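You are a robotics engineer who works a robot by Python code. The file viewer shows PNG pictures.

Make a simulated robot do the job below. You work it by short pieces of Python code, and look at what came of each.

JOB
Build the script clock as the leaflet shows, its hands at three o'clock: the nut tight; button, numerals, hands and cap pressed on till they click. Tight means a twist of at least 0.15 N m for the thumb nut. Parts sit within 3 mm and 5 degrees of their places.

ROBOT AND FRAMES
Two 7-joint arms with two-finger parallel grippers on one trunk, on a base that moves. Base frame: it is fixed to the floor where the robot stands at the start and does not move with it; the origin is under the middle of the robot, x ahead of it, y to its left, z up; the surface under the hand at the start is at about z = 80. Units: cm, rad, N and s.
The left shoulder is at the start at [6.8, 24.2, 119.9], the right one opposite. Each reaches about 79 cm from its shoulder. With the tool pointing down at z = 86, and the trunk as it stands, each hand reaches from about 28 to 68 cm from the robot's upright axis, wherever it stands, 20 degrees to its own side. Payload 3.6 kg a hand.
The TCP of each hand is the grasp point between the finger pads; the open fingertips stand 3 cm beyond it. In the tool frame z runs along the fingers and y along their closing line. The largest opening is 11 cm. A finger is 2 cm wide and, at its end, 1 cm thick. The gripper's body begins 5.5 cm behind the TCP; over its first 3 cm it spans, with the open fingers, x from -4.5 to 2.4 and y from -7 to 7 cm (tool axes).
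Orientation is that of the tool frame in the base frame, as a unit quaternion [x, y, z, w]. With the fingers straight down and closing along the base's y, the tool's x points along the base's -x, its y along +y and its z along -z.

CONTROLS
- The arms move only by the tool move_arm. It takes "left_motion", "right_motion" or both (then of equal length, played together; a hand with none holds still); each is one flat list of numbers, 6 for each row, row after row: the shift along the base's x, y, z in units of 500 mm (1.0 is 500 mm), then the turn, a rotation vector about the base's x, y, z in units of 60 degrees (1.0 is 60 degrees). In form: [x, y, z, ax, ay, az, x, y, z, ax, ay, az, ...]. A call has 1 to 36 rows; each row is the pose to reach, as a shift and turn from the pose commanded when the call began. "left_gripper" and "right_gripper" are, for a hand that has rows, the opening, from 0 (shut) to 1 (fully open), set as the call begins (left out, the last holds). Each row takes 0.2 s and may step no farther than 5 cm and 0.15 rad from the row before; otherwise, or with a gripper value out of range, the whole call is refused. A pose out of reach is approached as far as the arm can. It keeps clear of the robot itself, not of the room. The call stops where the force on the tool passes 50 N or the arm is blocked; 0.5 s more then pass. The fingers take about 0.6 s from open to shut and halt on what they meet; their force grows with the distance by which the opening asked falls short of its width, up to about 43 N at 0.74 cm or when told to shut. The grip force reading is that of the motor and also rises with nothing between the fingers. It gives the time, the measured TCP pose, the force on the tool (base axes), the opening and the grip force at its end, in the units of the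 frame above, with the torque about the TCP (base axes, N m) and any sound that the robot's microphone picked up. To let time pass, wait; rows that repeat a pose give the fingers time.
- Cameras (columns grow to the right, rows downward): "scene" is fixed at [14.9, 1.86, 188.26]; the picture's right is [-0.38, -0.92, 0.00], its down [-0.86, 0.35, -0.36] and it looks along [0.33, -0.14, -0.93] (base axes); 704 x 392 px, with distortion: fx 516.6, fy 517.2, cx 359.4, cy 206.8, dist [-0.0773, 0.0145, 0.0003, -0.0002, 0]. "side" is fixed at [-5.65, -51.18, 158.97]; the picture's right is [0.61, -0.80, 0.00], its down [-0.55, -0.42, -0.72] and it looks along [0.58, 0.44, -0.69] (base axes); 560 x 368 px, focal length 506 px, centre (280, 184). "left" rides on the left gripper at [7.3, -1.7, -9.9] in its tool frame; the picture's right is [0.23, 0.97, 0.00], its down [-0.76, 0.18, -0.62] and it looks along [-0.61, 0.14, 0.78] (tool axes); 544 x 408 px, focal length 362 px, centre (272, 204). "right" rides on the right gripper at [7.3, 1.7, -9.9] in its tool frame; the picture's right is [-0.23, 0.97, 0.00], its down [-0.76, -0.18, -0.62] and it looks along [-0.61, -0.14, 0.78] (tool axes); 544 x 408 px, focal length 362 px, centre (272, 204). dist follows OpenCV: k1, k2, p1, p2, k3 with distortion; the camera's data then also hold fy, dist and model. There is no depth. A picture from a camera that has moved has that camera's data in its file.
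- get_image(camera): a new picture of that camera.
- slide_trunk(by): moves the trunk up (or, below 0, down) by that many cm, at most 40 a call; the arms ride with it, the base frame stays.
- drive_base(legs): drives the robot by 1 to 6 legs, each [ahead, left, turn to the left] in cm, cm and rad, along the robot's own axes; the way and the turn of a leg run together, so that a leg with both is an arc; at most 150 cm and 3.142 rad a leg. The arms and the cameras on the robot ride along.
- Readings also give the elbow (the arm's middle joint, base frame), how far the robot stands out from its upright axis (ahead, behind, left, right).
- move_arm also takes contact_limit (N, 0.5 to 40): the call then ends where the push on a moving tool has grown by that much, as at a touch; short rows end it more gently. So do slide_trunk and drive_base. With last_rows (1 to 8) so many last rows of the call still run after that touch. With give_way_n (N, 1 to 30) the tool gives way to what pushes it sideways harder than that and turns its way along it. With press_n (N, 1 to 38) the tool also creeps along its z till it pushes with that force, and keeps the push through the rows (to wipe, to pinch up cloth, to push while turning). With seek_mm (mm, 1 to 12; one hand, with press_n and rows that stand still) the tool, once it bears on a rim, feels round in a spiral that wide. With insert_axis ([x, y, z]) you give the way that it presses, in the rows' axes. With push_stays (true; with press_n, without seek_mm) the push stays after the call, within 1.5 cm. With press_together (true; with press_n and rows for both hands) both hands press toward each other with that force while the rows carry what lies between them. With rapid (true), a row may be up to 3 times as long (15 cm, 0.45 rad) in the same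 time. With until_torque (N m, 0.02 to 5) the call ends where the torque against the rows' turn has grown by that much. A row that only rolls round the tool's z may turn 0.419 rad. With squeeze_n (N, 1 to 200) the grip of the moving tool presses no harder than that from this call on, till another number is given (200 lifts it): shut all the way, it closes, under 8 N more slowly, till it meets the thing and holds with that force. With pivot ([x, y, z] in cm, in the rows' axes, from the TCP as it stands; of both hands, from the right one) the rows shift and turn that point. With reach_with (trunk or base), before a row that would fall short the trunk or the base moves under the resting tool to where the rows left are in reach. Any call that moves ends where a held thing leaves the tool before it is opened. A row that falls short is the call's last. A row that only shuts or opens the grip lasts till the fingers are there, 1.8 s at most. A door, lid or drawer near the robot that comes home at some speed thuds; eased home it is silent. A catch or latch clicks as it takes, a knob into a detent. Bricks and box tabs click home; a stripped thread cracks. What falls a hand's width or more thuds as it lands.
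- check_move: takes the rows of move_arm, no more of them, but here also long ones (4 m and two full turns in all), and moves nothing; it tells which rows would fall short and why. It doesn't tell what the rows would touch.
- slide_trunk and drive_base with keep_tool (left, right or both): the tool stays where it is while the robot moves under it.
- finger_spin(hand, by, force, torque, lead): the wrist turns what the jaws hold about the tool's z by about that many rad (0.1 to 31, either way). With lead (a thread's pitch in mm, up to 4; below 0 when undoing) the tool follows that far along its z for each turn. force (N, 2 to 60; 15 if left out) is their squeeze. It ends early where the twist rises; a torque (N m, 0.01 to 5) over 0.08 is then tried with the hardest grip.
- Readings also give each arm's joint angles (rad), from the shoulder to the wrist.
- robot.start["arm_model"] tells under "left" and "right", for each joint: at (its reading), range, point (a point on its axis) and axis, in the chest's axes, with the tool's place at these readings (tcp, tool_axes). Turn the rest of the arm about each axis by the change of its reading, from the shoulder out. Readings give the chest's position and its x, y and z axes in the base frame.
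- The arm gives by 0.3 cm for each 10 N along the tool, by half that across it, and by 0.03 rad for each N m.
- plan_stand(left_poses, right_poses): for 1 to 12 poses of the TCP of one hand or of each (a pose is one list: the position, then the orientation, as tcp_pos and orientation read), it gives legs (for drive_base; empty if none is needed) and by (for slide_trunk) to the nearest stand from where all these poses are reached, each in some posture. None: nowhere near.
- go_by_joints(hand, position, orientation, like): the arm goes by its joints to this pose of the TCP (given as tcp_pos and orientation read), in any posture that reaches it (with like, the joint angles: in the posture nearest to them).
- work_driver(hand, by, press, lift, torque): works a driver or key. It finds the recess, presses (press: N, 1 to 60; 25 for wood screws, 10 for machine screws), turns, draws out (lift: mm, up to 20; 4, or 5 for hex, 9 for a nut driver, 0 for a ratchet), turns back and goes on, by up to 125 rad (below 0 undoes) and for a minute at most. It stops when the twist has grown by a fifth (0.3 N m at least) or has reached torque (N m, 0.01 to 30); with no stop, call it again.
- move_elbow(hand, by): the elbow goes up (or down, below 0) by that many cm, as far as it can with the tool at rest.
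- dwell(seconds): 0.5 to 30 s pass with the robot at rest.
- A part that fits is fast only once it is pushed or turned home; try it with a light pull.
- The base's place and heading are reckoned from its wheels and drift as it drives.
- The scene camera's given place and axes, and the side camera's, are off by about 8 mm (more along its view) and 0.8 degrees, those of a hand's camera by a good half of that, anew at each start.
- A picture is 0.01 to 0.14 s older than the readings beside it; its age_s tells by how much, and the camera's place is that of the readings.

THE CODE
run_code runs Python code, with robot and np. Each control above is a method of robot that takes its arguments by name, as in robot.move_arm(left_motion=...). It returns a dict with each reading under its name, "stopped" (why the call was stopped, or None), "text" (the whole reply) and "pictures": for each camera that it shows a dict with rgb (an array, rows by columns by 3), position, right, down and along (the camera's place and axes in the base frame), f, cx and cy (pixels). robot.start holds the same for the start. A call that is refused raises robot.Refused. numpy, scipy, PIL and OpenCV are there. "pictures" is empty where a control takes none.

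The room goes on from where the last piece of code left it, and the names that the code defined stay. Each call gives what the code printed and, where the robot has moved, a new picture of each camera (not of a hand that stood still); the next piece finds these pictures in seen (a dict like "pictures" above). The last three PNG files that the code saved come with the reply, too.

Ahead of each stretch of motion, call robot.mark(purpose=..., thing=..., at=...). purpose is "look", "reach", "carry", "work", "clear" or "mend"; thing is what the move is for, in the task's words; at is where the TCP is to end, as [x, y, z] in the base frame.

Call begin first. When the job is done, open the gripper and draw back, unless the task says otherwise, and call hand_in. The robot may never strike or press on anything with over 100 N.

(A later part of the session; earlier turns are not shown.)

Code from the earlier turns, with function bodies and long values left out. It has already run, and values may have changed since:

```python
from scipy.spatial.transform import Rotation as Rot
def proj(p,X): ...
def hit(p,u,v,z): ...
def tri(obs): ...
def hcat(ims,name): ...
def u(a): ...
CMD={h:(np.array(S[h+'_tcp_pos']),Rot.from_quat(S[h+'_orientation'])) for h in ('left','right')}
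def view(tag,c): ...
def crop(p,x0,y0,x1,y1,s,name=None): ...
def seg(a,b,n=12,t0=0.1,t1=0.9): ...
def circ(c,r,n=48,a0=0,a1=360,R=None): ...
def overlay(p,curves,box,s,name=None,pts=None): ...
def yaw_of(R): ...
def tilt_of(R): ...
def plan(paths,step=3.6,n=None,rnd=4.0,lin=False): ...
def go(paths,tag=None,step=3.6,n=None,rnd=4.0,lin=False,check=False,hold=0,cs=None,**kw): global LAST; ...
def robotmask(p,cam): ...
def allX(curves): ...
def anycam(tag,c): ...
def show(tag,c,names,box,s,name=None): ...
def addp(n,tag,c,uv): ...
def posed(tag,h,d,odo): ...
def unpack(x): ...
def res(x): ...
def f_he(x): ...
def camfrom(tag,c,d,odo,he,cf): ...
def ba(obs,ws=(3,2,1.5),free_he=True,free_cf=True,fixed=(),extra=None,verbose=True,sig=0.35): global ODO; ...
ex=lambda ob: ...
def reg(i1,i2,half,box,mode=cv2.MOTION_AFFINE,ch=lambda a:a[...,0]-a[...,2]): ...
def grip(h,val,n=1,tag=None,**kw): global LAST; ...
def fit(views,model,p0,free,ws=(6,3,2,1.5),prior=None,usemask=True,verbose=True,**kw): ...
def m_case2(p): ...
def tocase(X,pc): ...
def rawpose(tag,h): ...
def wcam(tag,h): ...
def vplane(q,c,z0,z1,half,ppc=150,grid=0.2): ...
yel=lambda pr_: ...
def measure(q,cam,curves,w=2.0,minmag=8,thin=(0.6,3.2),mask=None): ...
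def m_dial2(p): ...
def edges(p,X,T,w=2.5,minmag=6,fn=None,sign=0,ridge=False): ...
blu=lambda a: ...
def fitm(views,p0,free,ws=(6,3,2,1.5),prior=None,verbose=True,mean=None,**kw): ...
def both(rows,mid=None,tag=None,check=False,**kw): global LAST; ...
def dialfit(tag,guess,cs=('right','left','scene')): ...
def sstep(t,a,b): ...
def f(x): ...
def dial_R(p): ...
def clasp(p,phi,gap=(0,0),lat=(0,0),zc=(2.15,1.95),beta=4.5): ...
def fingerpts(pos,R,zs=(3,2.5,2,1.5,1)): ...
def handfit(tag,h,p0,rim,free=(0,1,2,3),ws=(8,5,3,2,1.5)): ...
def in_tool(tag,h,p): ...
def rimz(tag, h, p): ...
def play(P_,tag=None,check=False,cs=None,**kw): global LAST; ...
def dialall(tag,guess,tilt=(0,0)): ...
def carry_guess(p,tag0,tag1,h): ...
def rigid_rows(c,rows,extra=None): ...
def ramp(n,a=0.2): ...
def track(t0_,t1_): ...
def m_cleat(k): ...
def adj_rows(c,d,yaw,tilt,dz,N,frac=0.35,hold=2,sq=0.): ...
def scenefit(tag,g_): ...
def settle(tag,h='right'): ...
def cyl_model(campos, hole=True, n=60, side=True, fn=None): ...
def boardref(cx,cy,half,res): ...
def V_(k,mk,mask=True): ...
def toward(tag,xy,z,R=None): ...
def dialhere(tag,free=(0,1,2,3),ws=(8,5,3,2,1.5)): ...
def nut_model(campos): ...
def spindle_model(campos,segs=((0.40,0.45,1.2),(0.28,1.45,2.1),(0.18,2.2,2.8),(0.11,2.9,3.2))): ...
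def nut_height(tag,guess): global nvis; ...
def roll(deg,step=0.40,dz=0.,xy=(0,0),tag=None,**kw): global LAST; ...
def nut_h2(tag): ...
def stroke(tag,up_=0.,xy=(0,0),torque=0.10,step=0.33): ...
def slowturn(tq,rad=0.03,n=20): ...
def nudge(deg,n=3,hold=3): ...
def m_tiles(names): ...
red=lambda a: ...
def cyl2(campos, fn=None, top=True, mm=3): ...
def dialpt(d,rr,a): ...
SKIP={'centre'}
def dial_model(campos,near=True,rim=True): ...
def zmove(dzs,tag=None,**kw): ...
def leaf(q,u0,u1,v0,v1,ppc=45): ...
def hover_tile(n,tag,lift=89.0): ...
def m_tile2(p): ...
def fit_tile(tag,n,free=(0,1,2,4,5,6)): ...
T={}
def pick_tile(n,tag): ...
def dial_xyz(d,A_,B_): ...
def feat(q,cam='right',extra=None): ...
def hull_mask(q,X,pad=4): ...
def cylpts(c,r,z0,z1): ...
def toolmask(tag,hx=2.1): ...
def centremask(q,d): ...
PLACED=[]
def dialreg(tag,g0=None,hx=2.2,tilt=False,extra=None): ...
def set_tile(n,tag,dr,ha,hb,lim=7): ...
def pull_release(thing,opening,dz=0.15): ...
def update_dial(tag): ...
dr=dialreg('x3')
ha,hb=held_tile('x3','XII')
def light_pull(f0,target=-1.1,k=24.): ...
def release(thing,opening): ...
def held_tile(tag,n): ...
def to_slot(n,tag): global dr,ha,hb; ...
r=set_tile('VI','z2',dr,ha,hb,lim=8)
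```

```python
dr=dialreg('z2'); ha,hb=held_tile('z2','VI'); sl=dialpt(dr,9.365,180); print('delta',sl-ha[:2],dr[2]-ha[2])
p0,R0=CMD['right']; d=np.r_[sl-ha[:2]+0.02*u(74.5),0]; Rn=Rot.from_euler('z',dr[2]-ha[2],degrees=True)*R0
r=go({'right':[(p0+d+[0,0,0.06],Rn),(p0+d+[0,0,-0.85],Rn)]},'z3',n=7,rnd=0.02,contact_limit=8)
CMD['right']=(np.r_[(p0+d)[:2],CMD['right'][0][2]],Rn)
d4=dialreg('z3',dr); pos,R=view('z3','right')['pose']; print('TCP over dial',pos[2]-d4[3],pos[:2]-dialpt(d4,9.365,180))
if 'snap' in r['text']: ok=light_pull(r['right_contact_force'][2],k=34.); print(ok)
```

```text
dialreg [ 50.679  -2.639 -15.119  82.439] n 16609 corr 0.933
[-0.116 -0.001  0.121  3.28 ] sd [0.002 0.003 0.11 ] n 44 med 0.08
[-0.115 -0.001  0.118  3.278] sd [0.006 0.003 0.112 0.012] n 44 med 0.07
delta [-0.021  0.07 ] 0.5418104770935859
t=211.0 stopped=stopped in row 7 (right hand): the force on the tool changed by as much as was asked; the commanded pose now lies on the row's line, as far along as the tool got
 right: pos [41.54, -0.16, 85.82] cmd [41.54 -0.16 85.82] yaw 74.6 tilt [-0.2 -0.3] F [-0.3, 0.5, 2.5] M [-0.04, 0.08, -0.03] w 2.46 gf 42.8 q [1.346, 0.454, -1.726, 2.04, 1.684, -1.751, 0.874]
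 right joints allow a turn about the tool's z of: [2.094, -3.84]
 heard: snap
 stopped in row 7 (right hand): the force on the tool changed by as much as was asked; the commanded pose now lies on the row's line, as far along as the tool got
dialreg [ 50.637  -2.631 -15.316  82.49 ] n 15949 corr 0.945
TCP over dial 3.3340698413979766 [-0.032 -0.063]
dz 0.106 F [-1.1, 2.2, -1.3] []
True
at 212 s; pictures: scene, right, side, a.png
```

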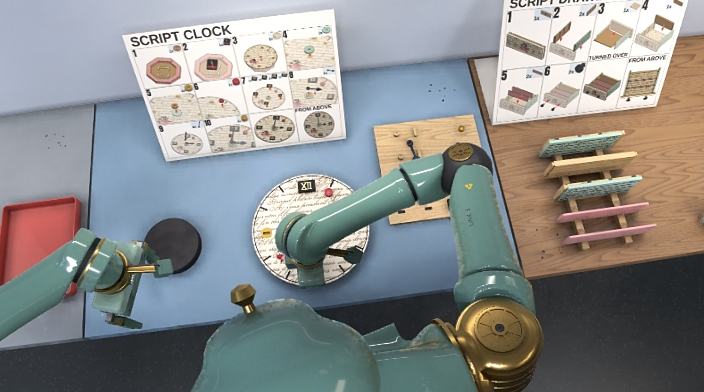

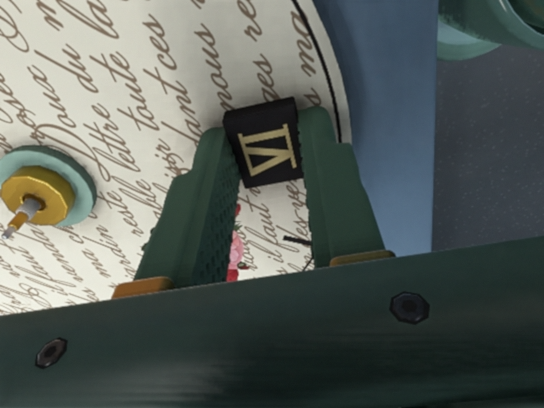

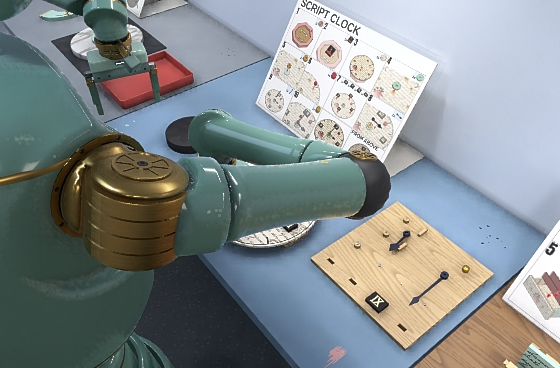

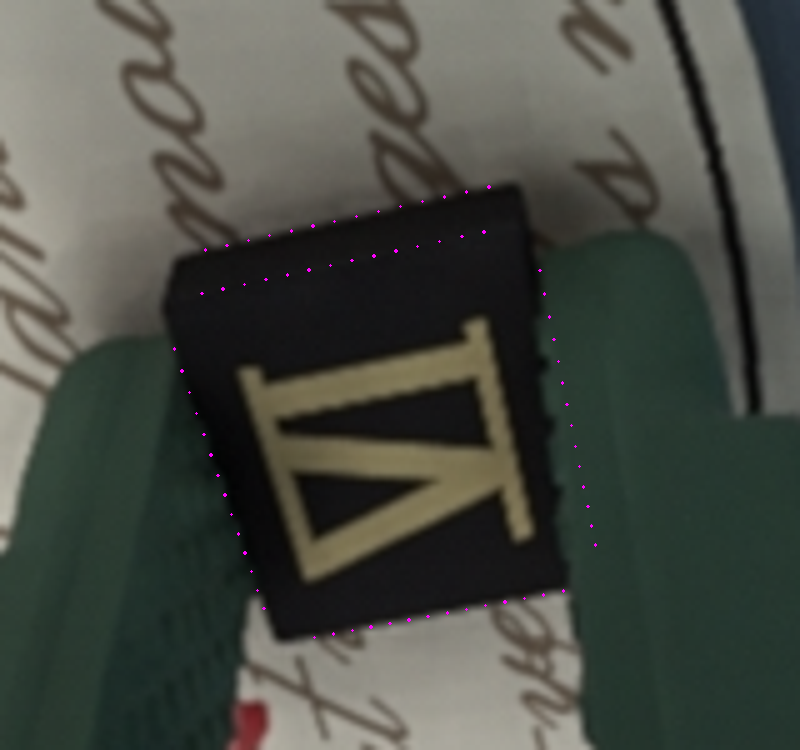

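```python
release('numeral VI',0.35)
PLACED.append('VI'); SKIP.add('VI')
t1=hover_tile('IX','u1',lift=88.5); T['IX']=fit_tile('u1','IX'); update_dial('u1')
```

```text
released w 3.9 []
t=216.0 stopped=None
 right: pos [44.18, -34.13, 85.91] cmd [ 44.21 -34.14  86.  ] yaw 75.6 tilt [-0.3 -0.4] F [0.8, -0.4, 0.5] M [0.03, 0.01, 0.0] w 3.9 gf 0.1 q [1.253, 1.381, -1.585, 1.972, 1.703, -1.415, -0.272]
 right joints allow a turn about the tool's z of: [3.142, -2.618]
reading-cmd [-0.07 -0.04 -0.07] tilt [-0.28 -0.4 ]
[ 44.112 -34.092 -14.703  81.56    1.261   1.7  ] sd [0.004 0.004 0.216] n 35 med 0.12
[ 44.129 -34.031 -14.451  81.442   1.261   1.7  ] sd [0.005 0.013 0.213 0.026] n 35 med 0.07
[ 44.144 -34.096 -14.327  80.85    1.295   1.683   0.72 ] sd [0.005 0.006 0.139 0.003 0.005 0.019] n 68 med 0.04
scene dial [ 50.657  -2.811 -15.268] sd [0.007 0.006 0.058] [(245, 0.09)]
at 216 s; pictures: scene, right, side, a.png
```

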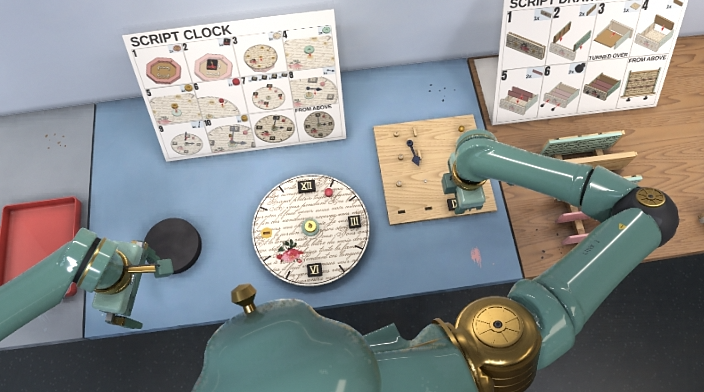

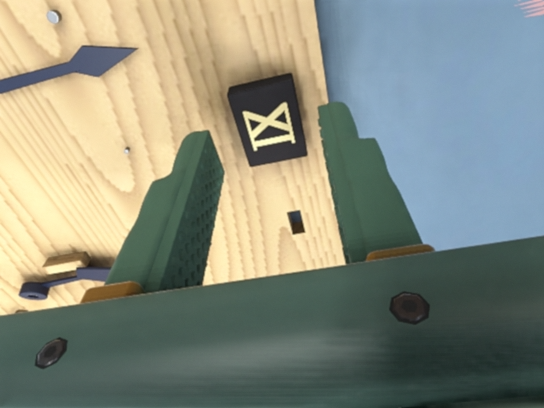

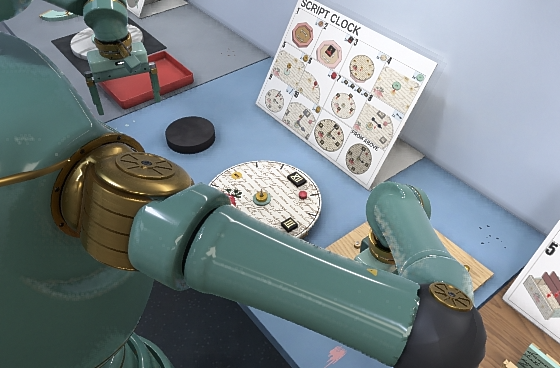

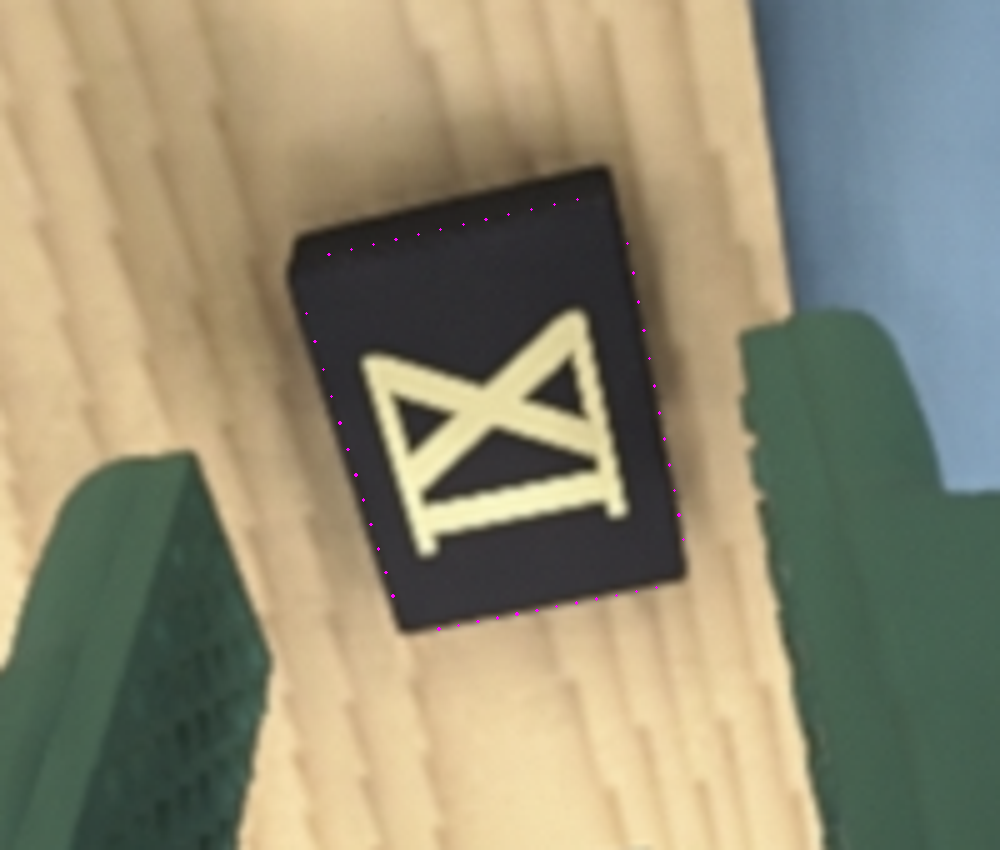

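```python
to_slot('IX','u1')
```

```text
t=217.5 stopped=None
 right: pos [44.29, -34.15, 84.01] cmd [ 44.19 -34.07  84.15] yaw 75.6 tilt [-0.3 -0.4] F [0.7, -0.1, 0.1] M [0.01, 0.0, -0.03] w 2.47 gf 42.9 q [1.216, 1.353, -1.597, 1.937, 1.658, -1.365, -0.284]
 right joints allow a turn about the tool's z of: [3.142, -2.618]
t=222.0 stopped=None
 right: pos [53.09, 6.24, 87.22] cmd [53.19  6.32 87.3 ] yaw 75.0 tilt [-0.1 -0.2] F [-0.1, 0.0, 0.1] M [0.04, 0.01, -0.03] w 2.47 gf 42.9 q [1.401, 0.187, -1.63, 1.48, 1.815, -1.726, 0.536]
 right joints allow a turn about the tool's z of: [2.967, -3.491]
dialreg [ 50.736  -2.684 -15.204  82.544] n 10853 corr 0.963
[-0.045 -0.004  0.291  3.28 ] sd [0.003 0.002 0.104] n 57 med 0.54
[-0.013 -0.003  0.253  3.187] sd [0.006 0.002 0.102 0.012] n 55 med 0.18
delta [0.046 0.07 ] [0.054 0.101] -0.5895676405307437
at 222 s; pictures: scene, right, side, a.png
```

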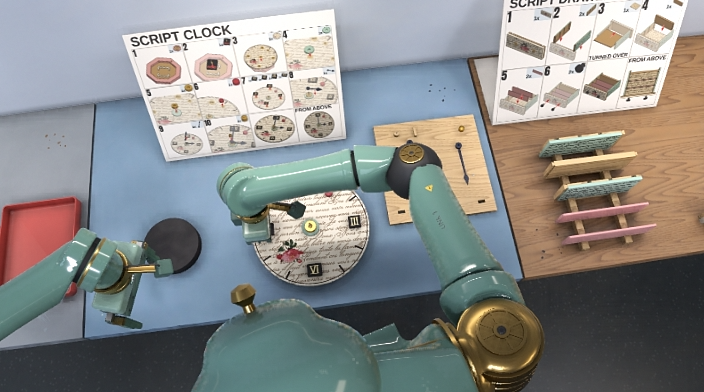

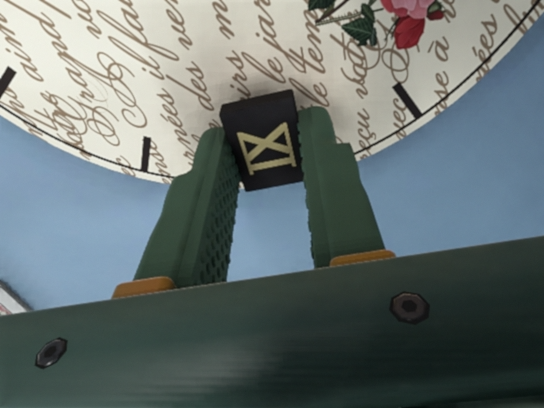

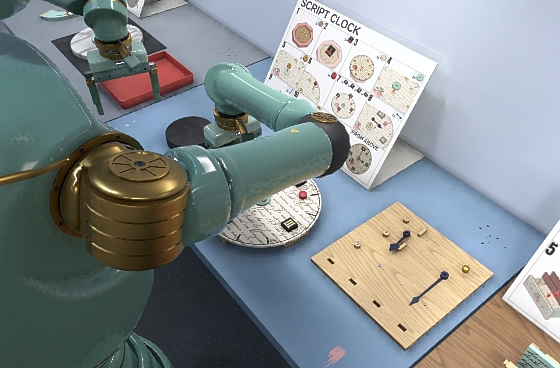

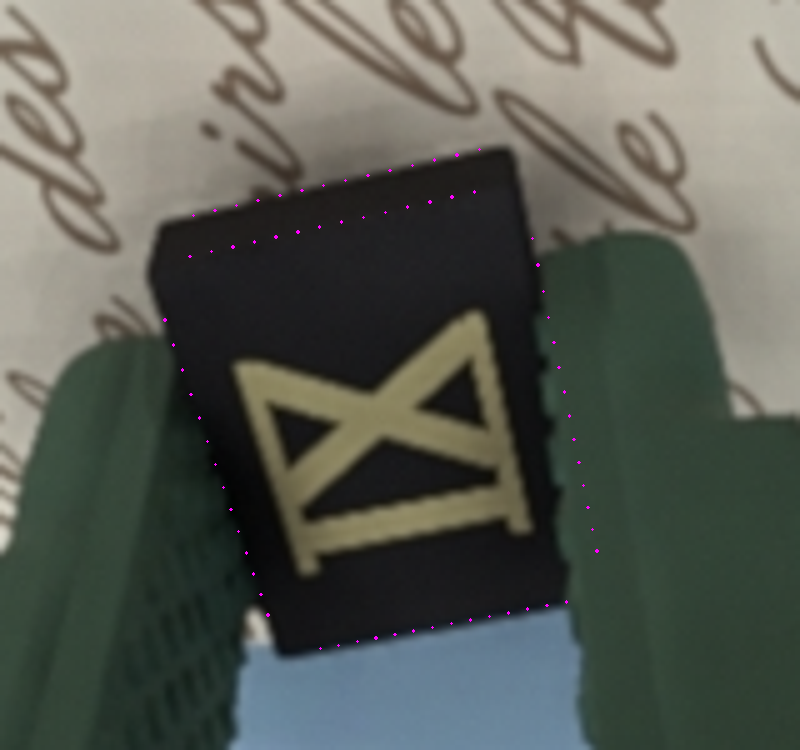

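```python
r=set_tile('IX','u2',dr,ha,hb,lim=8)
print(r['text'][:300])
if 'snap' in r['text']:
    ok=light_pull(r['right_contact_force'][2],k=34.); print('held',ok)
```

```text
d [0.05  0.086 0.   ] drop 1.4752619961674185
t=224.2 stopped=stopped in row 8 (right hand): the force on the tool changed by as much as was asked; the commanded pose now lies on the row's line, as far along as the tool got
 right: pos [53.19, 6.47, 85.72] cmd [53.19  6.47 85.72] yaw 74.2 tilt [-0.4 -0. ] F [-1.4, -0.5, 1.6] M [0.0, 0.11, 0.03] w 2.47 gf 43.3 q [1.372, 0.173, -1.634, 1.436, 1.785, -1.702, 0.52]
 right joints allow a turn about the tool's z of: [2.967, -3.491]
 heard: snap
 stopped in row 8 (right hand): the force on the tool changed by as much as was asked; the commanded pose now lies on the row's line, as far along as the tool got
dialreg [ 50.638  -2.641 -15.62   82.467] n 9750 corr 0.955
TCP over dial 3.2219800044260865 [0.024 0.021]
time_s: 224.2
left_tcp_pos: [46.06, 29.82, 98.08]
left_orientation: [-0.501, 0.865, 0.001, -0.001]
left_contact_force: [0.3, -1.3, -0.4]
left_moment: [-0.02, -0.01, 0.0]
left_grip_width: 11.02
left_gripper_force: 0.1
left_joint angles: [1.974, 0.953, -2.012, 2.196, -2.023, 1.553, -1.34]
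left_elbow: 
dz 0.079 F [0.6, -1.4, -1.2] []
held True
at 225 s; pictures: scene, right, side, a.png
```

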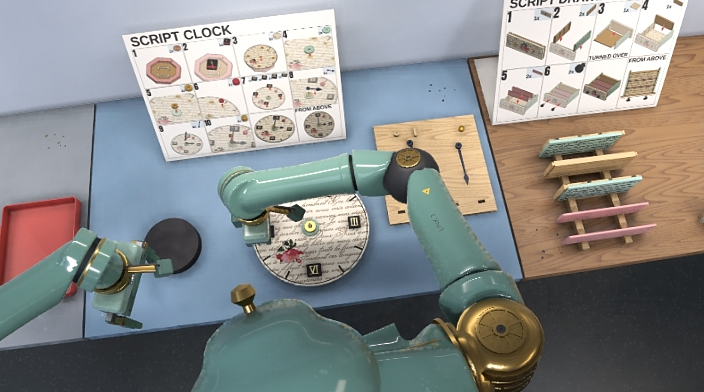

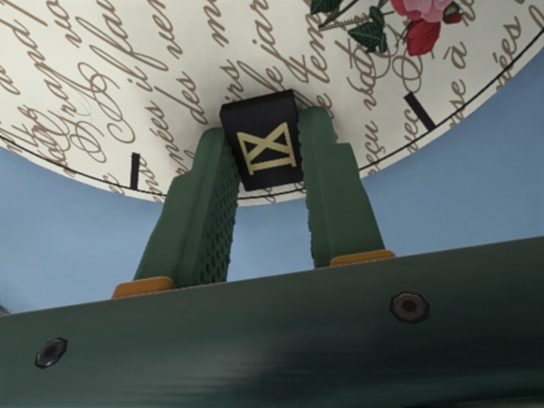

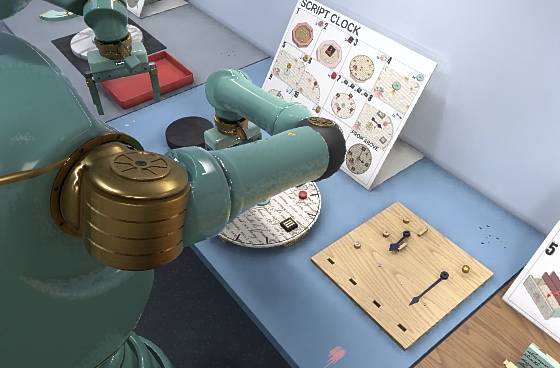

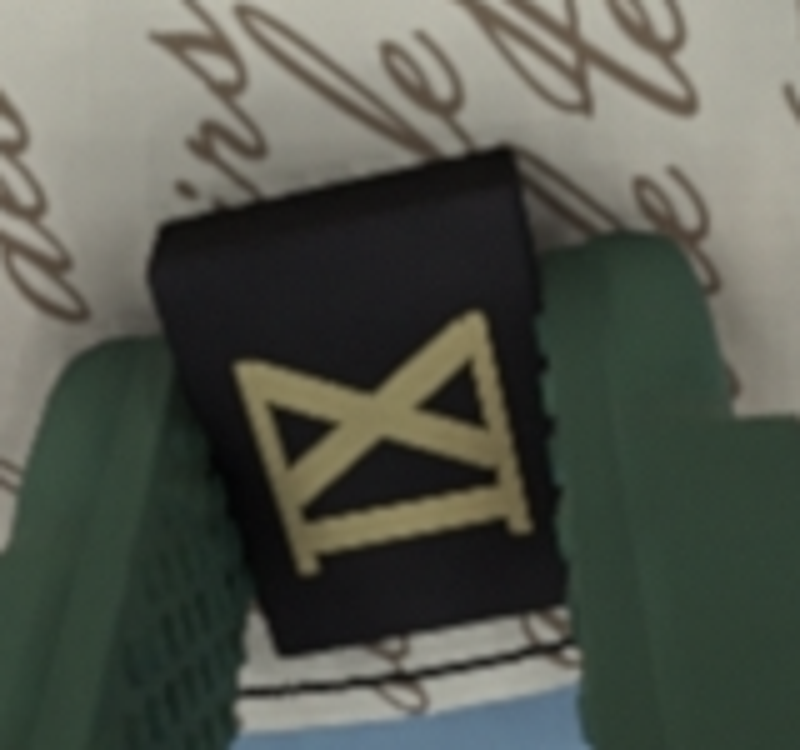

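```python
tags=[t for t in ['start','drv','w1','w2','b1','n1','x1','u1','y1']]
for t in tags:
    try:
        q=wcam(t,'right'); print(t, np.round(q['position'],1), proj(q,np.array([[61.45,-30.9,81.3],[55.35,-30.35,81.3]])).round(0).tolist())
    except Exception as e: print(t,e)
```

```text
start [ 32.1 -42.4 123.7] [[405.0, 161.0], [410.0, 120.0]]
drv [ 39.  -35.6 123.7] [[351.0, 126.0], [351.0, 78.0]]
w1 [ 58.7 -43.2  96.1] [[336.0, 212.0], [458.0, 177.0]]
w2 [ 58.6 -43.4  92.9] [[343.0, 258.0], [484.0, 221.0]]
b1 [ 52.3 -40.   95.5] [[197.0, 222.0], [310.0, 186.0]]
n1 [ 47.1 -37.7  95.6] [[91.0, 223.0], [193.0, 187.0]]
x1 [ 42.5 -34.   95.1] [[-37.0, 213.0], [60.0, 174.0]]
u1 [ 41.  -39.8  95. ] [[37.0, 291.0], [122.0, 265.0]]
y1 [ 39.4 -45.6  95. ] [[90.0, 343.0], [165.0, 324.0]]
at 225 s; pictures: none, as the robot has not moved
```

```python
ims=[]
for t in ['w1','w2']:
    q=wcam(t,'right'); uv=proj(q,np.array([[61.45,-30.9,81.3],[55.35,-30.35,81.3]])); c=uv.mean(0)
    ims.append(crop(q,c[0]-105,c[1]-65,c[0]+105,c[1]+65,4.5))
hcat(ims,'a.png')
ims=[]
for t in ['b1','n1']:
    q=wcam(t,'right'); uv=proj(q,np.array([[61.45,-30.9,81.3],[55.35,-30.35,81.3]])); c=uv.mean(0)
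    ims.append(crop(q,c[0]-85,c[1]-55,c[0]+85,c[1]+55,5.5))
hcat(ims,'b.png')
ims=[]
for t in ['u1','y1']:
    q=wcam(t,'right'); uv=proj(q,np.array([[61.45,-30.9,81.3],[55.35,-30.35,81.3]])); c=uv.mean(0)
    ims.append(crop(q,c[0]-75,c[1]-50,c[0]+75,c[1]+50,6))
hcat(ims,'c.png')
```

```text
at 225 s; pictures: a.png, b.png, c.png
```

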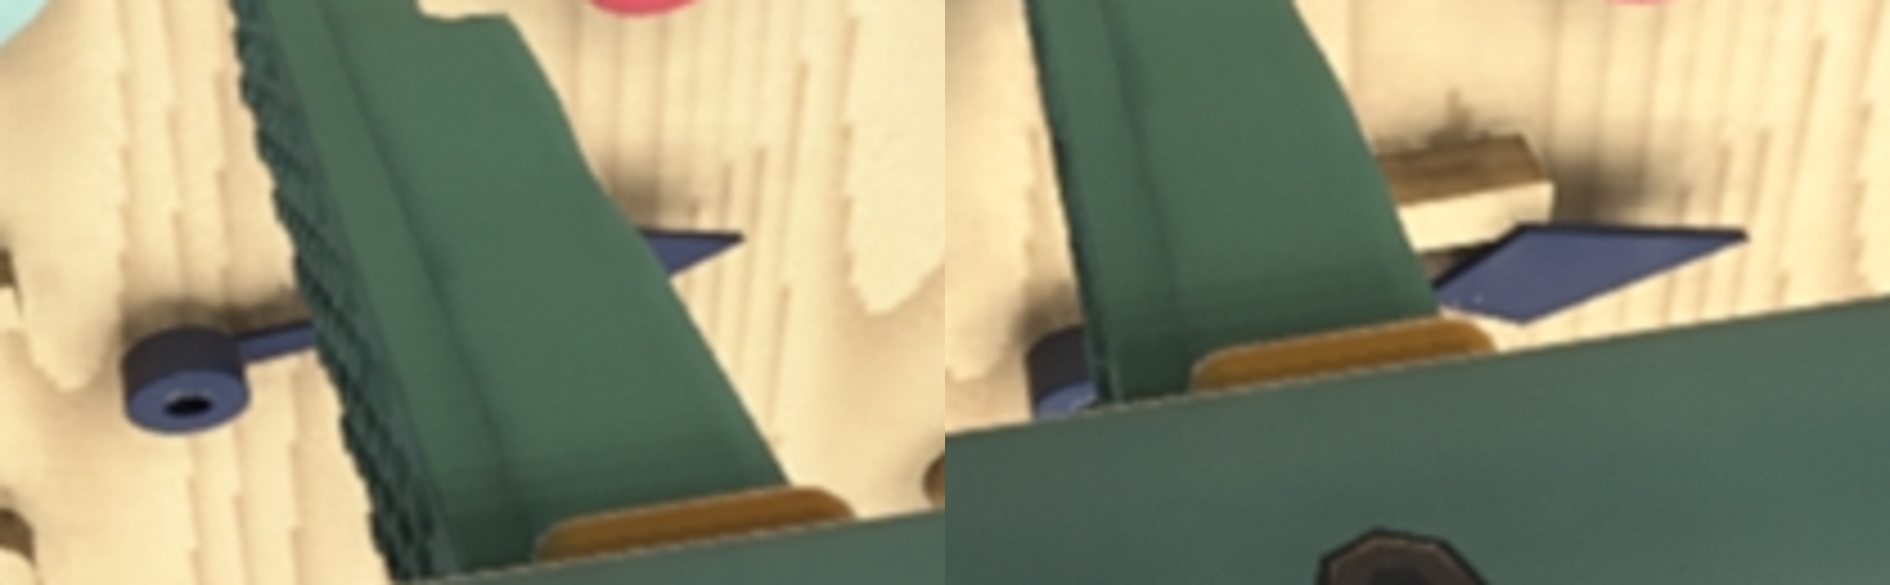

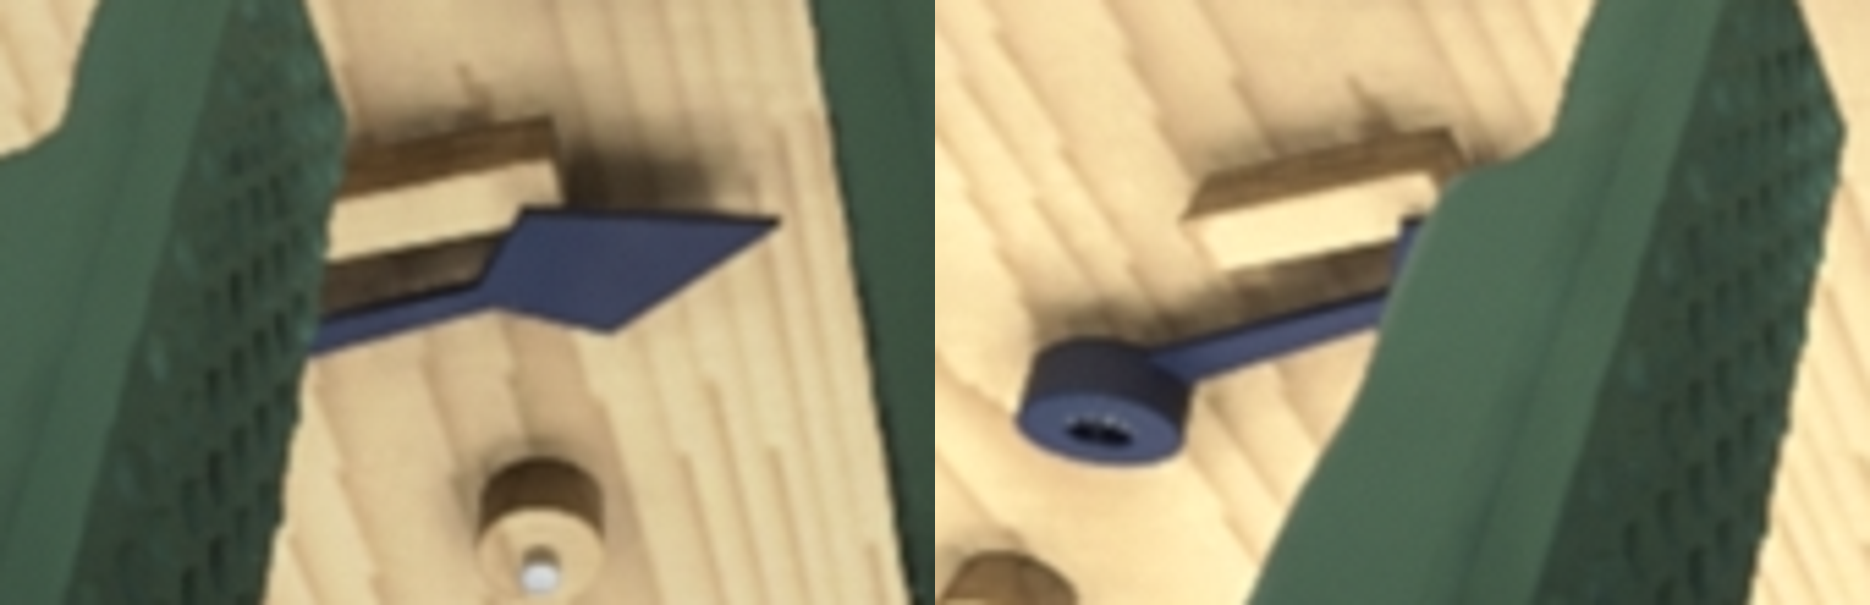

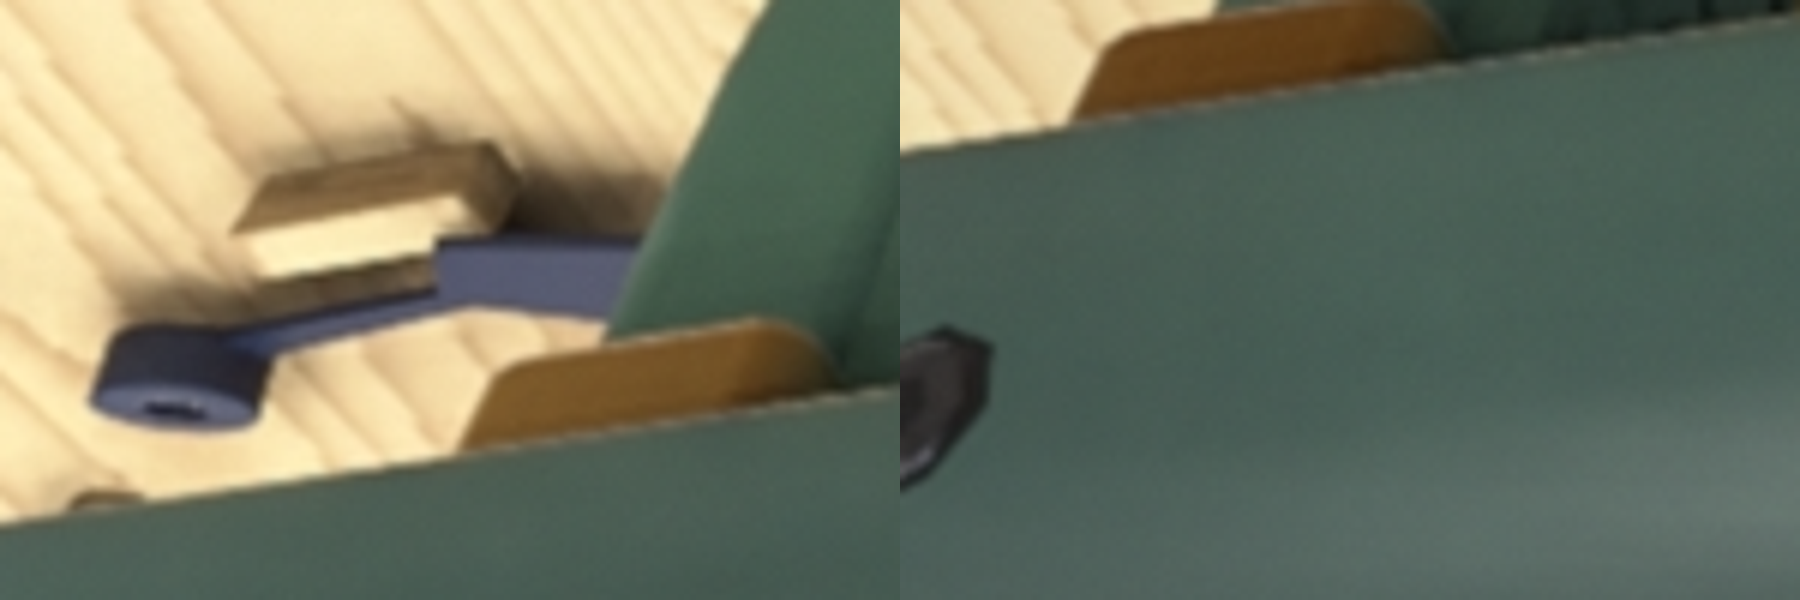

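```python
def cc(t,dx,dy,s):
    q=wcam(t,'right'); c=proj(q,np.array([[61.45,-30.9,81.3],[55.35,-30.35,81.3]])).mean(0); o=np.array([int(c[0]-dx),int(c[1]-dy)])
    return lambda x,y:(q,o[0]+x/s,o[1]+y/s)
W1,W2,B1,N1,U1=cc('w1',105,65,4.5),cc('w2',105,65,4.5),cc('b1',85,55,5.5),cc('n1',85,55,5.5),cc('u1',75,50,6)
print('tip',tri([W1(743,240),W2(802,239),B1(779,222)]))
print('cm',tri([W2(578,230),B1(523,213),N1(467,224),U1(437,246)]))
print('cp',tri([W2(578,323),B1(611,332)]))
print('hub',tri([W1(187,402),N1(165,429),U1(175,408)]))
```

```text
tip (array([ 55.428, -30.275,  81.53 ]), [array([ 1.5, -1.2]), array([-1.5, -0.2]), array([-0.2,  1.3])])
cm (array([ 57.238, -31.583,  81.802]), [array([ 0.2, -0.1]), array([-0.5,  0.4]), array([ 0.8, -0.2]), array([-0.4, -0.1])])
cp (array([ 57.404, -29.55 ,  81.069]), [array([ 0.1, -0.6]), array([-0.1,  0.5])])
hub (array([ 61.662, -30.847,  81.544]), [array([-0.1, -0.9]), array([0.4, 0.7]), array([-0.3,  0.2])])
at 225 s; pictures: none, as the robot has not moved
```

```python
def handR(p): return Rot.from_euler('ZYX',[p[3],p[4],p[5]],degrees=True)
# p: x,y,z (hub top centre), yaw,pitch,roll, r,h,rb, dtop(blade top below hub top), t, s, a1,a2,b,L
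def hand_model(campos,off=np.zeros(3),bore=True,bottom=True):
    def m(p):
        R=handR(p); M=R.as_matrix(); c=p[:3]+off; r,h,rb,dt,t,s,a1,a2,b,L=p[6:16]
        W=lambda v:c+M@np.array(v,float)
        cl=M.T@(campos-c); a=np.degrees(np.arctan2(cl[1],cl[0])); out=[]
        out.append((*circ(c,r,26,a+88,a+272,M),0))
        out.append((*circ(c,r,14,a-60,a+60,M),0,dict(minmag=3)))
        if bottom:
            X,T_=circ(W([0,0,-h]),r,24,a-75,a+75,M); l=(X-c)@M; k=~((l[:,0]>0)&(np.abs(l[:,1])<s+0.15)); 
            X=X.copy(); X[~k]=X[k][0]; T_=T_.copy(); T_[~k]=T_[k][0]; out.append((X,T_,0))
        if bore: out.append((*circ(c,rb,10,a+110,a+250,M),0,dict(minmag=3)))
        for sg in(1,-1):
            pts=[(r+0.3,sg*s),(a1,sg*s),(a2,sg*b),(L,0)]
            for (A,B),n_ in zip(zip(pts[:-1],pts[1:]),(16,8,14)):
                d=np.array(B)-A; nrm=sg*np.array([-d[1],d[0]]); vis=nrm@(cl[:2]-np.array(A))>0
                z=-dt-(t if vis else 0)
                out.append((*seg(W([*A,z]),W([*B,z]),n_,0.12,0.88),0))
        return out
    return m
H0=np.array([61.66,-30.85,81.56,174.4,-4.,-20.,0.63,0.6,0.25,0.42,0.1,0.2,3.6,4.3,1.08,6.2])
print(handR(H0).apply([0,0,1]))
ims=[]
for t in ['w1','b1','n1']:
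    q=wcam(t,'right'); c=proj(q,np.array([[61.45,-30.9,81.3],[55.35,-30.35,81.3]])).mean(0)
    ims.append(overlay(q,[allX(hand_model(q['position'])(H0))],(c[0]-85,c[1]-55,c[0]+85,c[1]+55),3.8))
hcat(ims,'a.png')
```

```text
[ 0.032 -0.347  0.937]
at 225 s; pictures: a.png
```

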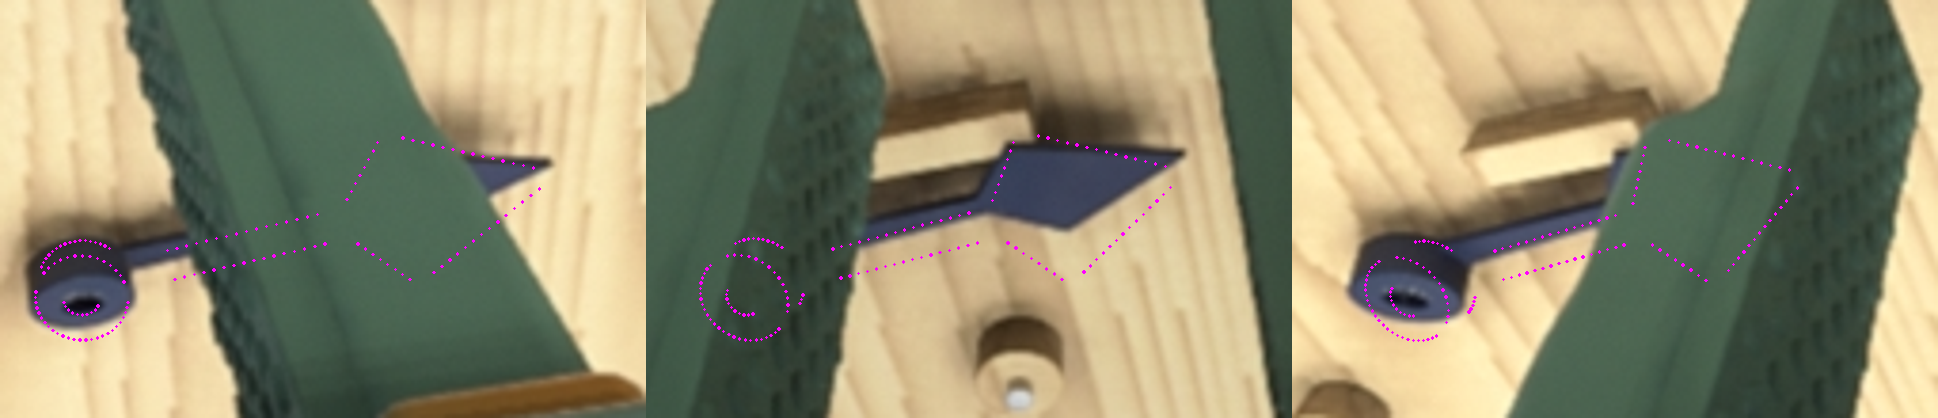

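```python
H0[5]=20
tags=['w1','w2','b1','n1','u1']; qs=[wcam(t,'right') for t in tags]
def mk(i,q):
    return lambda p: hand_model(q['position'],p[16+3*i:19+3*i])(p)
P=np.r_[H0,np.zeros(15)]
pri=np.r_[[1,1,1,5,5,5],[.1,.15,.1,.2,.03,.05,.3,.3,.2,.3],[0.06]*15]
vs=[(q,'right',mk(i,q),True) for i,q in enumerate(qs)]
P1=fitm(vs,P,list(range(31)),ws=(5,3,2,1.5,1.5),prior=pri)
ims=[]
for i,q in enumerate(qs):
    c=proj(q,np.array([[61.45,-30.9,81.3],[55.35,-30.35,81.3]])).mean(0)
    ims.append(overlay(q,[allX(mk(i,q)(P1))],(c[0]-85,c[1]-55,c[0]+85,c[1]+55),5.5))
hcat([ims[0],ims[2]],'a.png'); hcat(ims[3:],'b.png')
R=handR(P1); print('axis',R.apply([0,0,1]),'hub bottom',P1[:3]+R.apply([0,0,-P1[7]]))
print('low hub z',(P1[:3]+R.apply([0,0,-P1[7]]))[2]-P1[6]*np.hypot(*R.apply([0,0,1])[:2]),'spade low',P1[:3]+R.apply([P1[13],-P1[14],-P1[9]-P1[10]]),'hi',P1[:3]+R.apply([P1[13],P1[14],-P1[9]-P1[10]]))
```

```text
[ 61.558 -30.901  81.657 173.897  -3.421  19.202   0.707   0.619   0.707   0.431   0.042   0.189   3.392   4.199   1.097   6.272   0.088   0.025
   0.046  -0.047  -0.037   0.045  -0.052   0.002  -0.032  -0.003  -0.012  -0.003   0.012   0.022  -0.056] sd [0.047 0.049 0.061 0.141 0.145 0.245 0.004 0.005 0.007 0.009 0.013 0.01  0.021 0.024 0.016 0.04  0.038 0.036 0.038 0.038 0.04  0.039 0.033 0.038
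 0.048 0.044 0.034 0.04  0.052 0.035 0.04 ] [(86, 0.1), (53, 0.15), (58, 0.07), (101, 0.13), (125, 0.16)]
axis [0.091 0.321 0.943] hub bottom [ 61.502 -31.1    81.073]
low hub z 80.83746573855476 spade low [ 57.436 -29.575  81.101] hi [ 57.259 -31.64   81.821]
at 225 s; pictures: a.png, b.png
```

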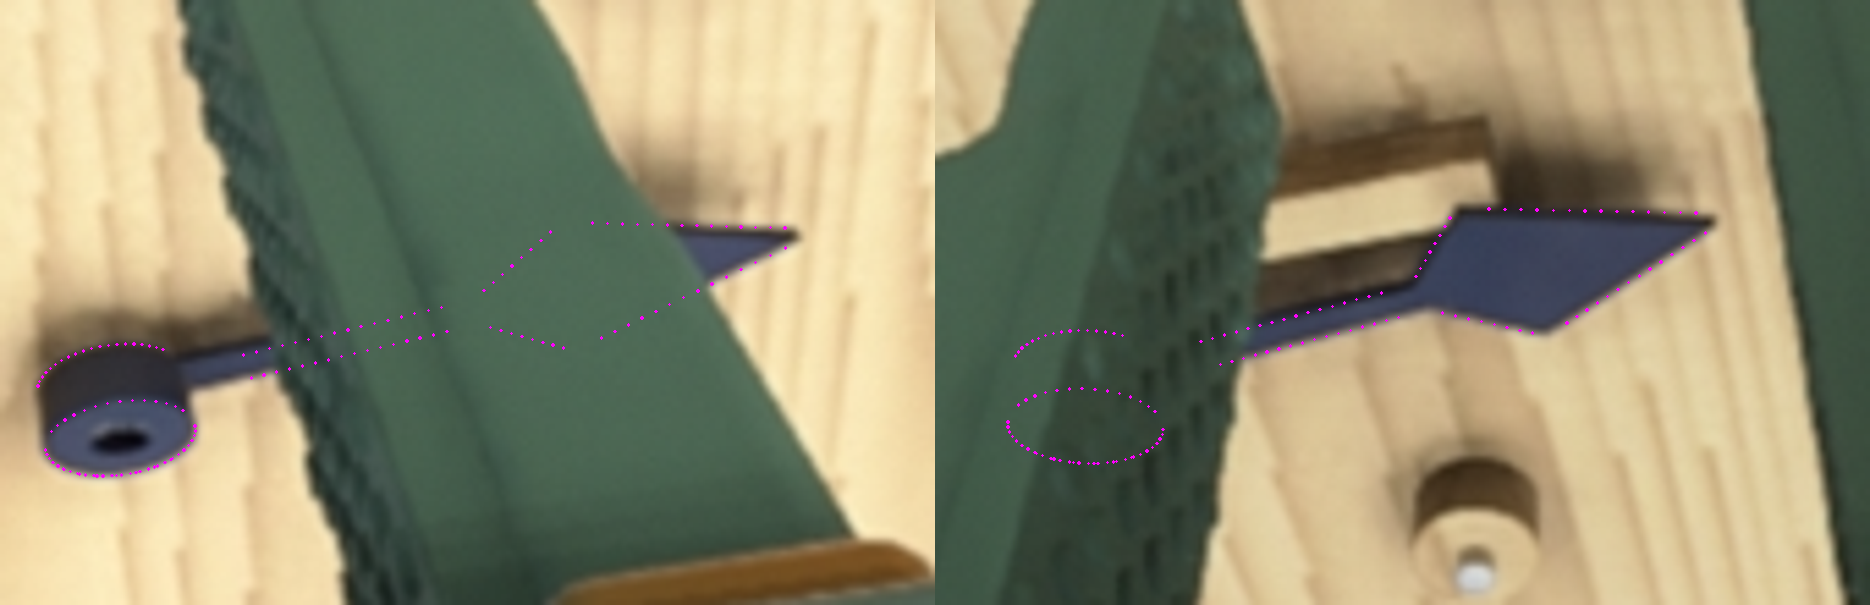

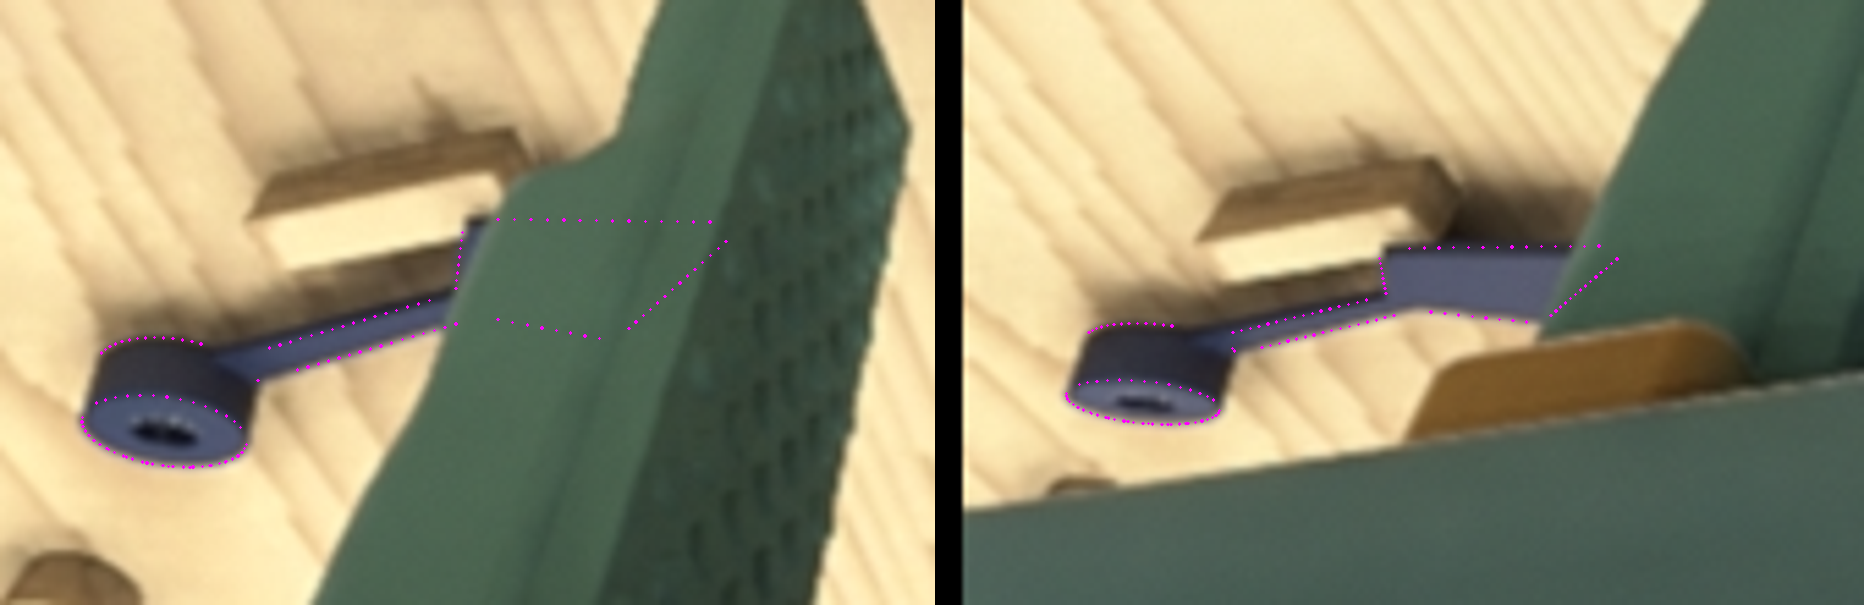

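```python
HH=P1[:16].copy(); HH[8]=0.29
print('bar top corners',tri([N1(1182-935,219),U1(233,234)])[0],tri([N1(1222-935,270),U1(267,279)])[0],tri([W2(1553-945,185),B1(553,160),N1(1430-935,172),U1(460,195)])[0])
sc=anycam('u2','scene'); sd_=anycam('u2','side')
print('leaflet',hit(sc,346,139,80.2),hit(sc,168,160,80.2),tri([(sc,334,10),(sd_,426,50)]))
def hourgrasp(p,w=0.25,lat=0.3):
    R=handR(p); M=R.as_matrix(); Rt=Rot.from_matrix(np.c_[M[:,1],M[:,0],-M[:,2]])
    return p[:3]+M@[0,lat,-p[7]+w+3.07],Rt,M[:,2]
g,Rt,ax=hourgrasp(HH); print(g,yaw_of(Rt),tilt_of(Rt))
for sy in(-1,1):
  for sx in(-1,1): print(sy,sx,[(g+Rt.apply([sx*1.0,sy*a,3.07])).round(2) for a in(1.2,2.2)])
p0,R0=CMD['right']
path=[((p0[0],p0[1],90.3),R0),((g+ax*6.5),Rt),(g+ax*1.5,Rt)]
m=plan({'right':path},3.6,None,2.5,False); print(len(m['right_motion'])//6,robot.check_move(**m)['text'])
```

```text
bar top corners [ 59.248 -32.334  81.426] [ 59.145 -31.861  81.656] [ 56.845 -31.805  81.568]
leaflet [ 68.676 -18.09   80.2  ] [79.382 21.862 80.2  ] (array([ 79.215, -20.535, 110.554]), [array([-0.2,  0.7]), array([ 0.6, -0.5])])
[ 61.78  -30.316  84.302] 83.897231802305 [ -5.214 -18.395]
-1 -1 [array([ 62.77, -30.49,  81.01]), array([ 63.77, -30.59,  80.95])]
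-1 1 [array([ 62.61, -32.37,  81.66]), array([ 63.6 , -32.48,  81.6 ])]
1 -1 [array([ 60.39, -30.23,  81.15]), array([ 59.4 , -30.13,  81.21])]
1 1 [array([ 60.23, -32.12,  81.81]), array([ 59.24, -32.01,  81.87])]
17 every row is in reach
at 225 s; pictures: scene, side
```

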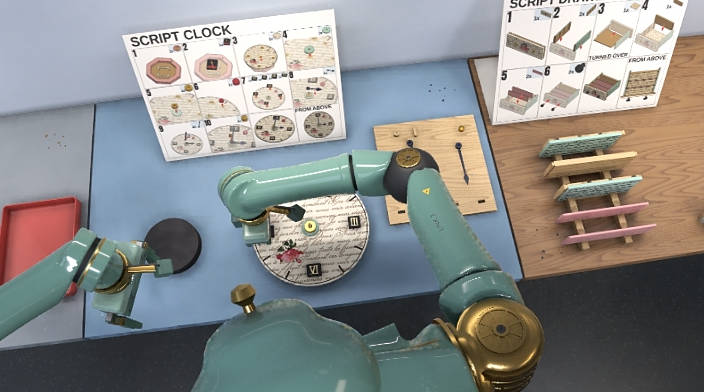

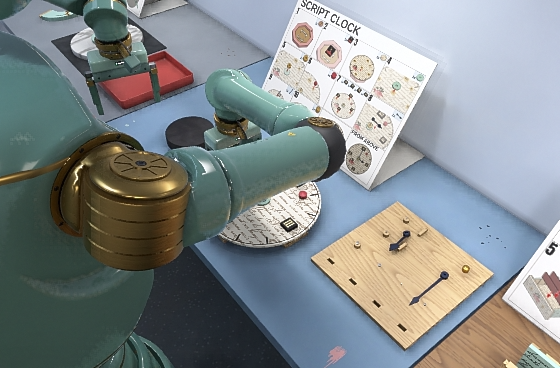

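```python
release('numeral IX',0.32); PLACED.append('IX'); SKIP.add('IX')
g,Rt,ax=hourgrasp(HH,lat=0.2)
robot.mark(purpose='reach',thing='hour hand',at=[float(v) for v in g])
p0,R0=CMD['right']
r=go({'right':[((p0[0],p0[1],90.3),R0),((g+ax*6.5),Rt),(g+ax*1.5,Rt)]},'h1',rnd=2.5)
settle('h1'); q=wcam('h1','right')
overlay(q,[allX(hand_model(q['position'])(HH))],(130,20,470,240),4,'a.png')
```

```text
released w 3.47 []
t=230.3 stopped=None
 right: pos [61.87, -29.68, 85.6] cmd [ 61.92 -29.74  85.68] yaw 84.1 tilt [ -5.2 -18.5] F [0.8, 0.2, 0.1] M [0.0, -0.04, 0.02] w 3.47 gf 0.1 q [1.384, 0.675, -1.583, 1.178, 1.77, -1.857, -0.325]
 right joints allow a turn about the tool's z of: [3.316, -2.618]
reading-cmd [-0.04  0.07 -0.05] tilt [ -5.21 -18.55]
at 230 s; pictures: scene, right, side, a.png
```

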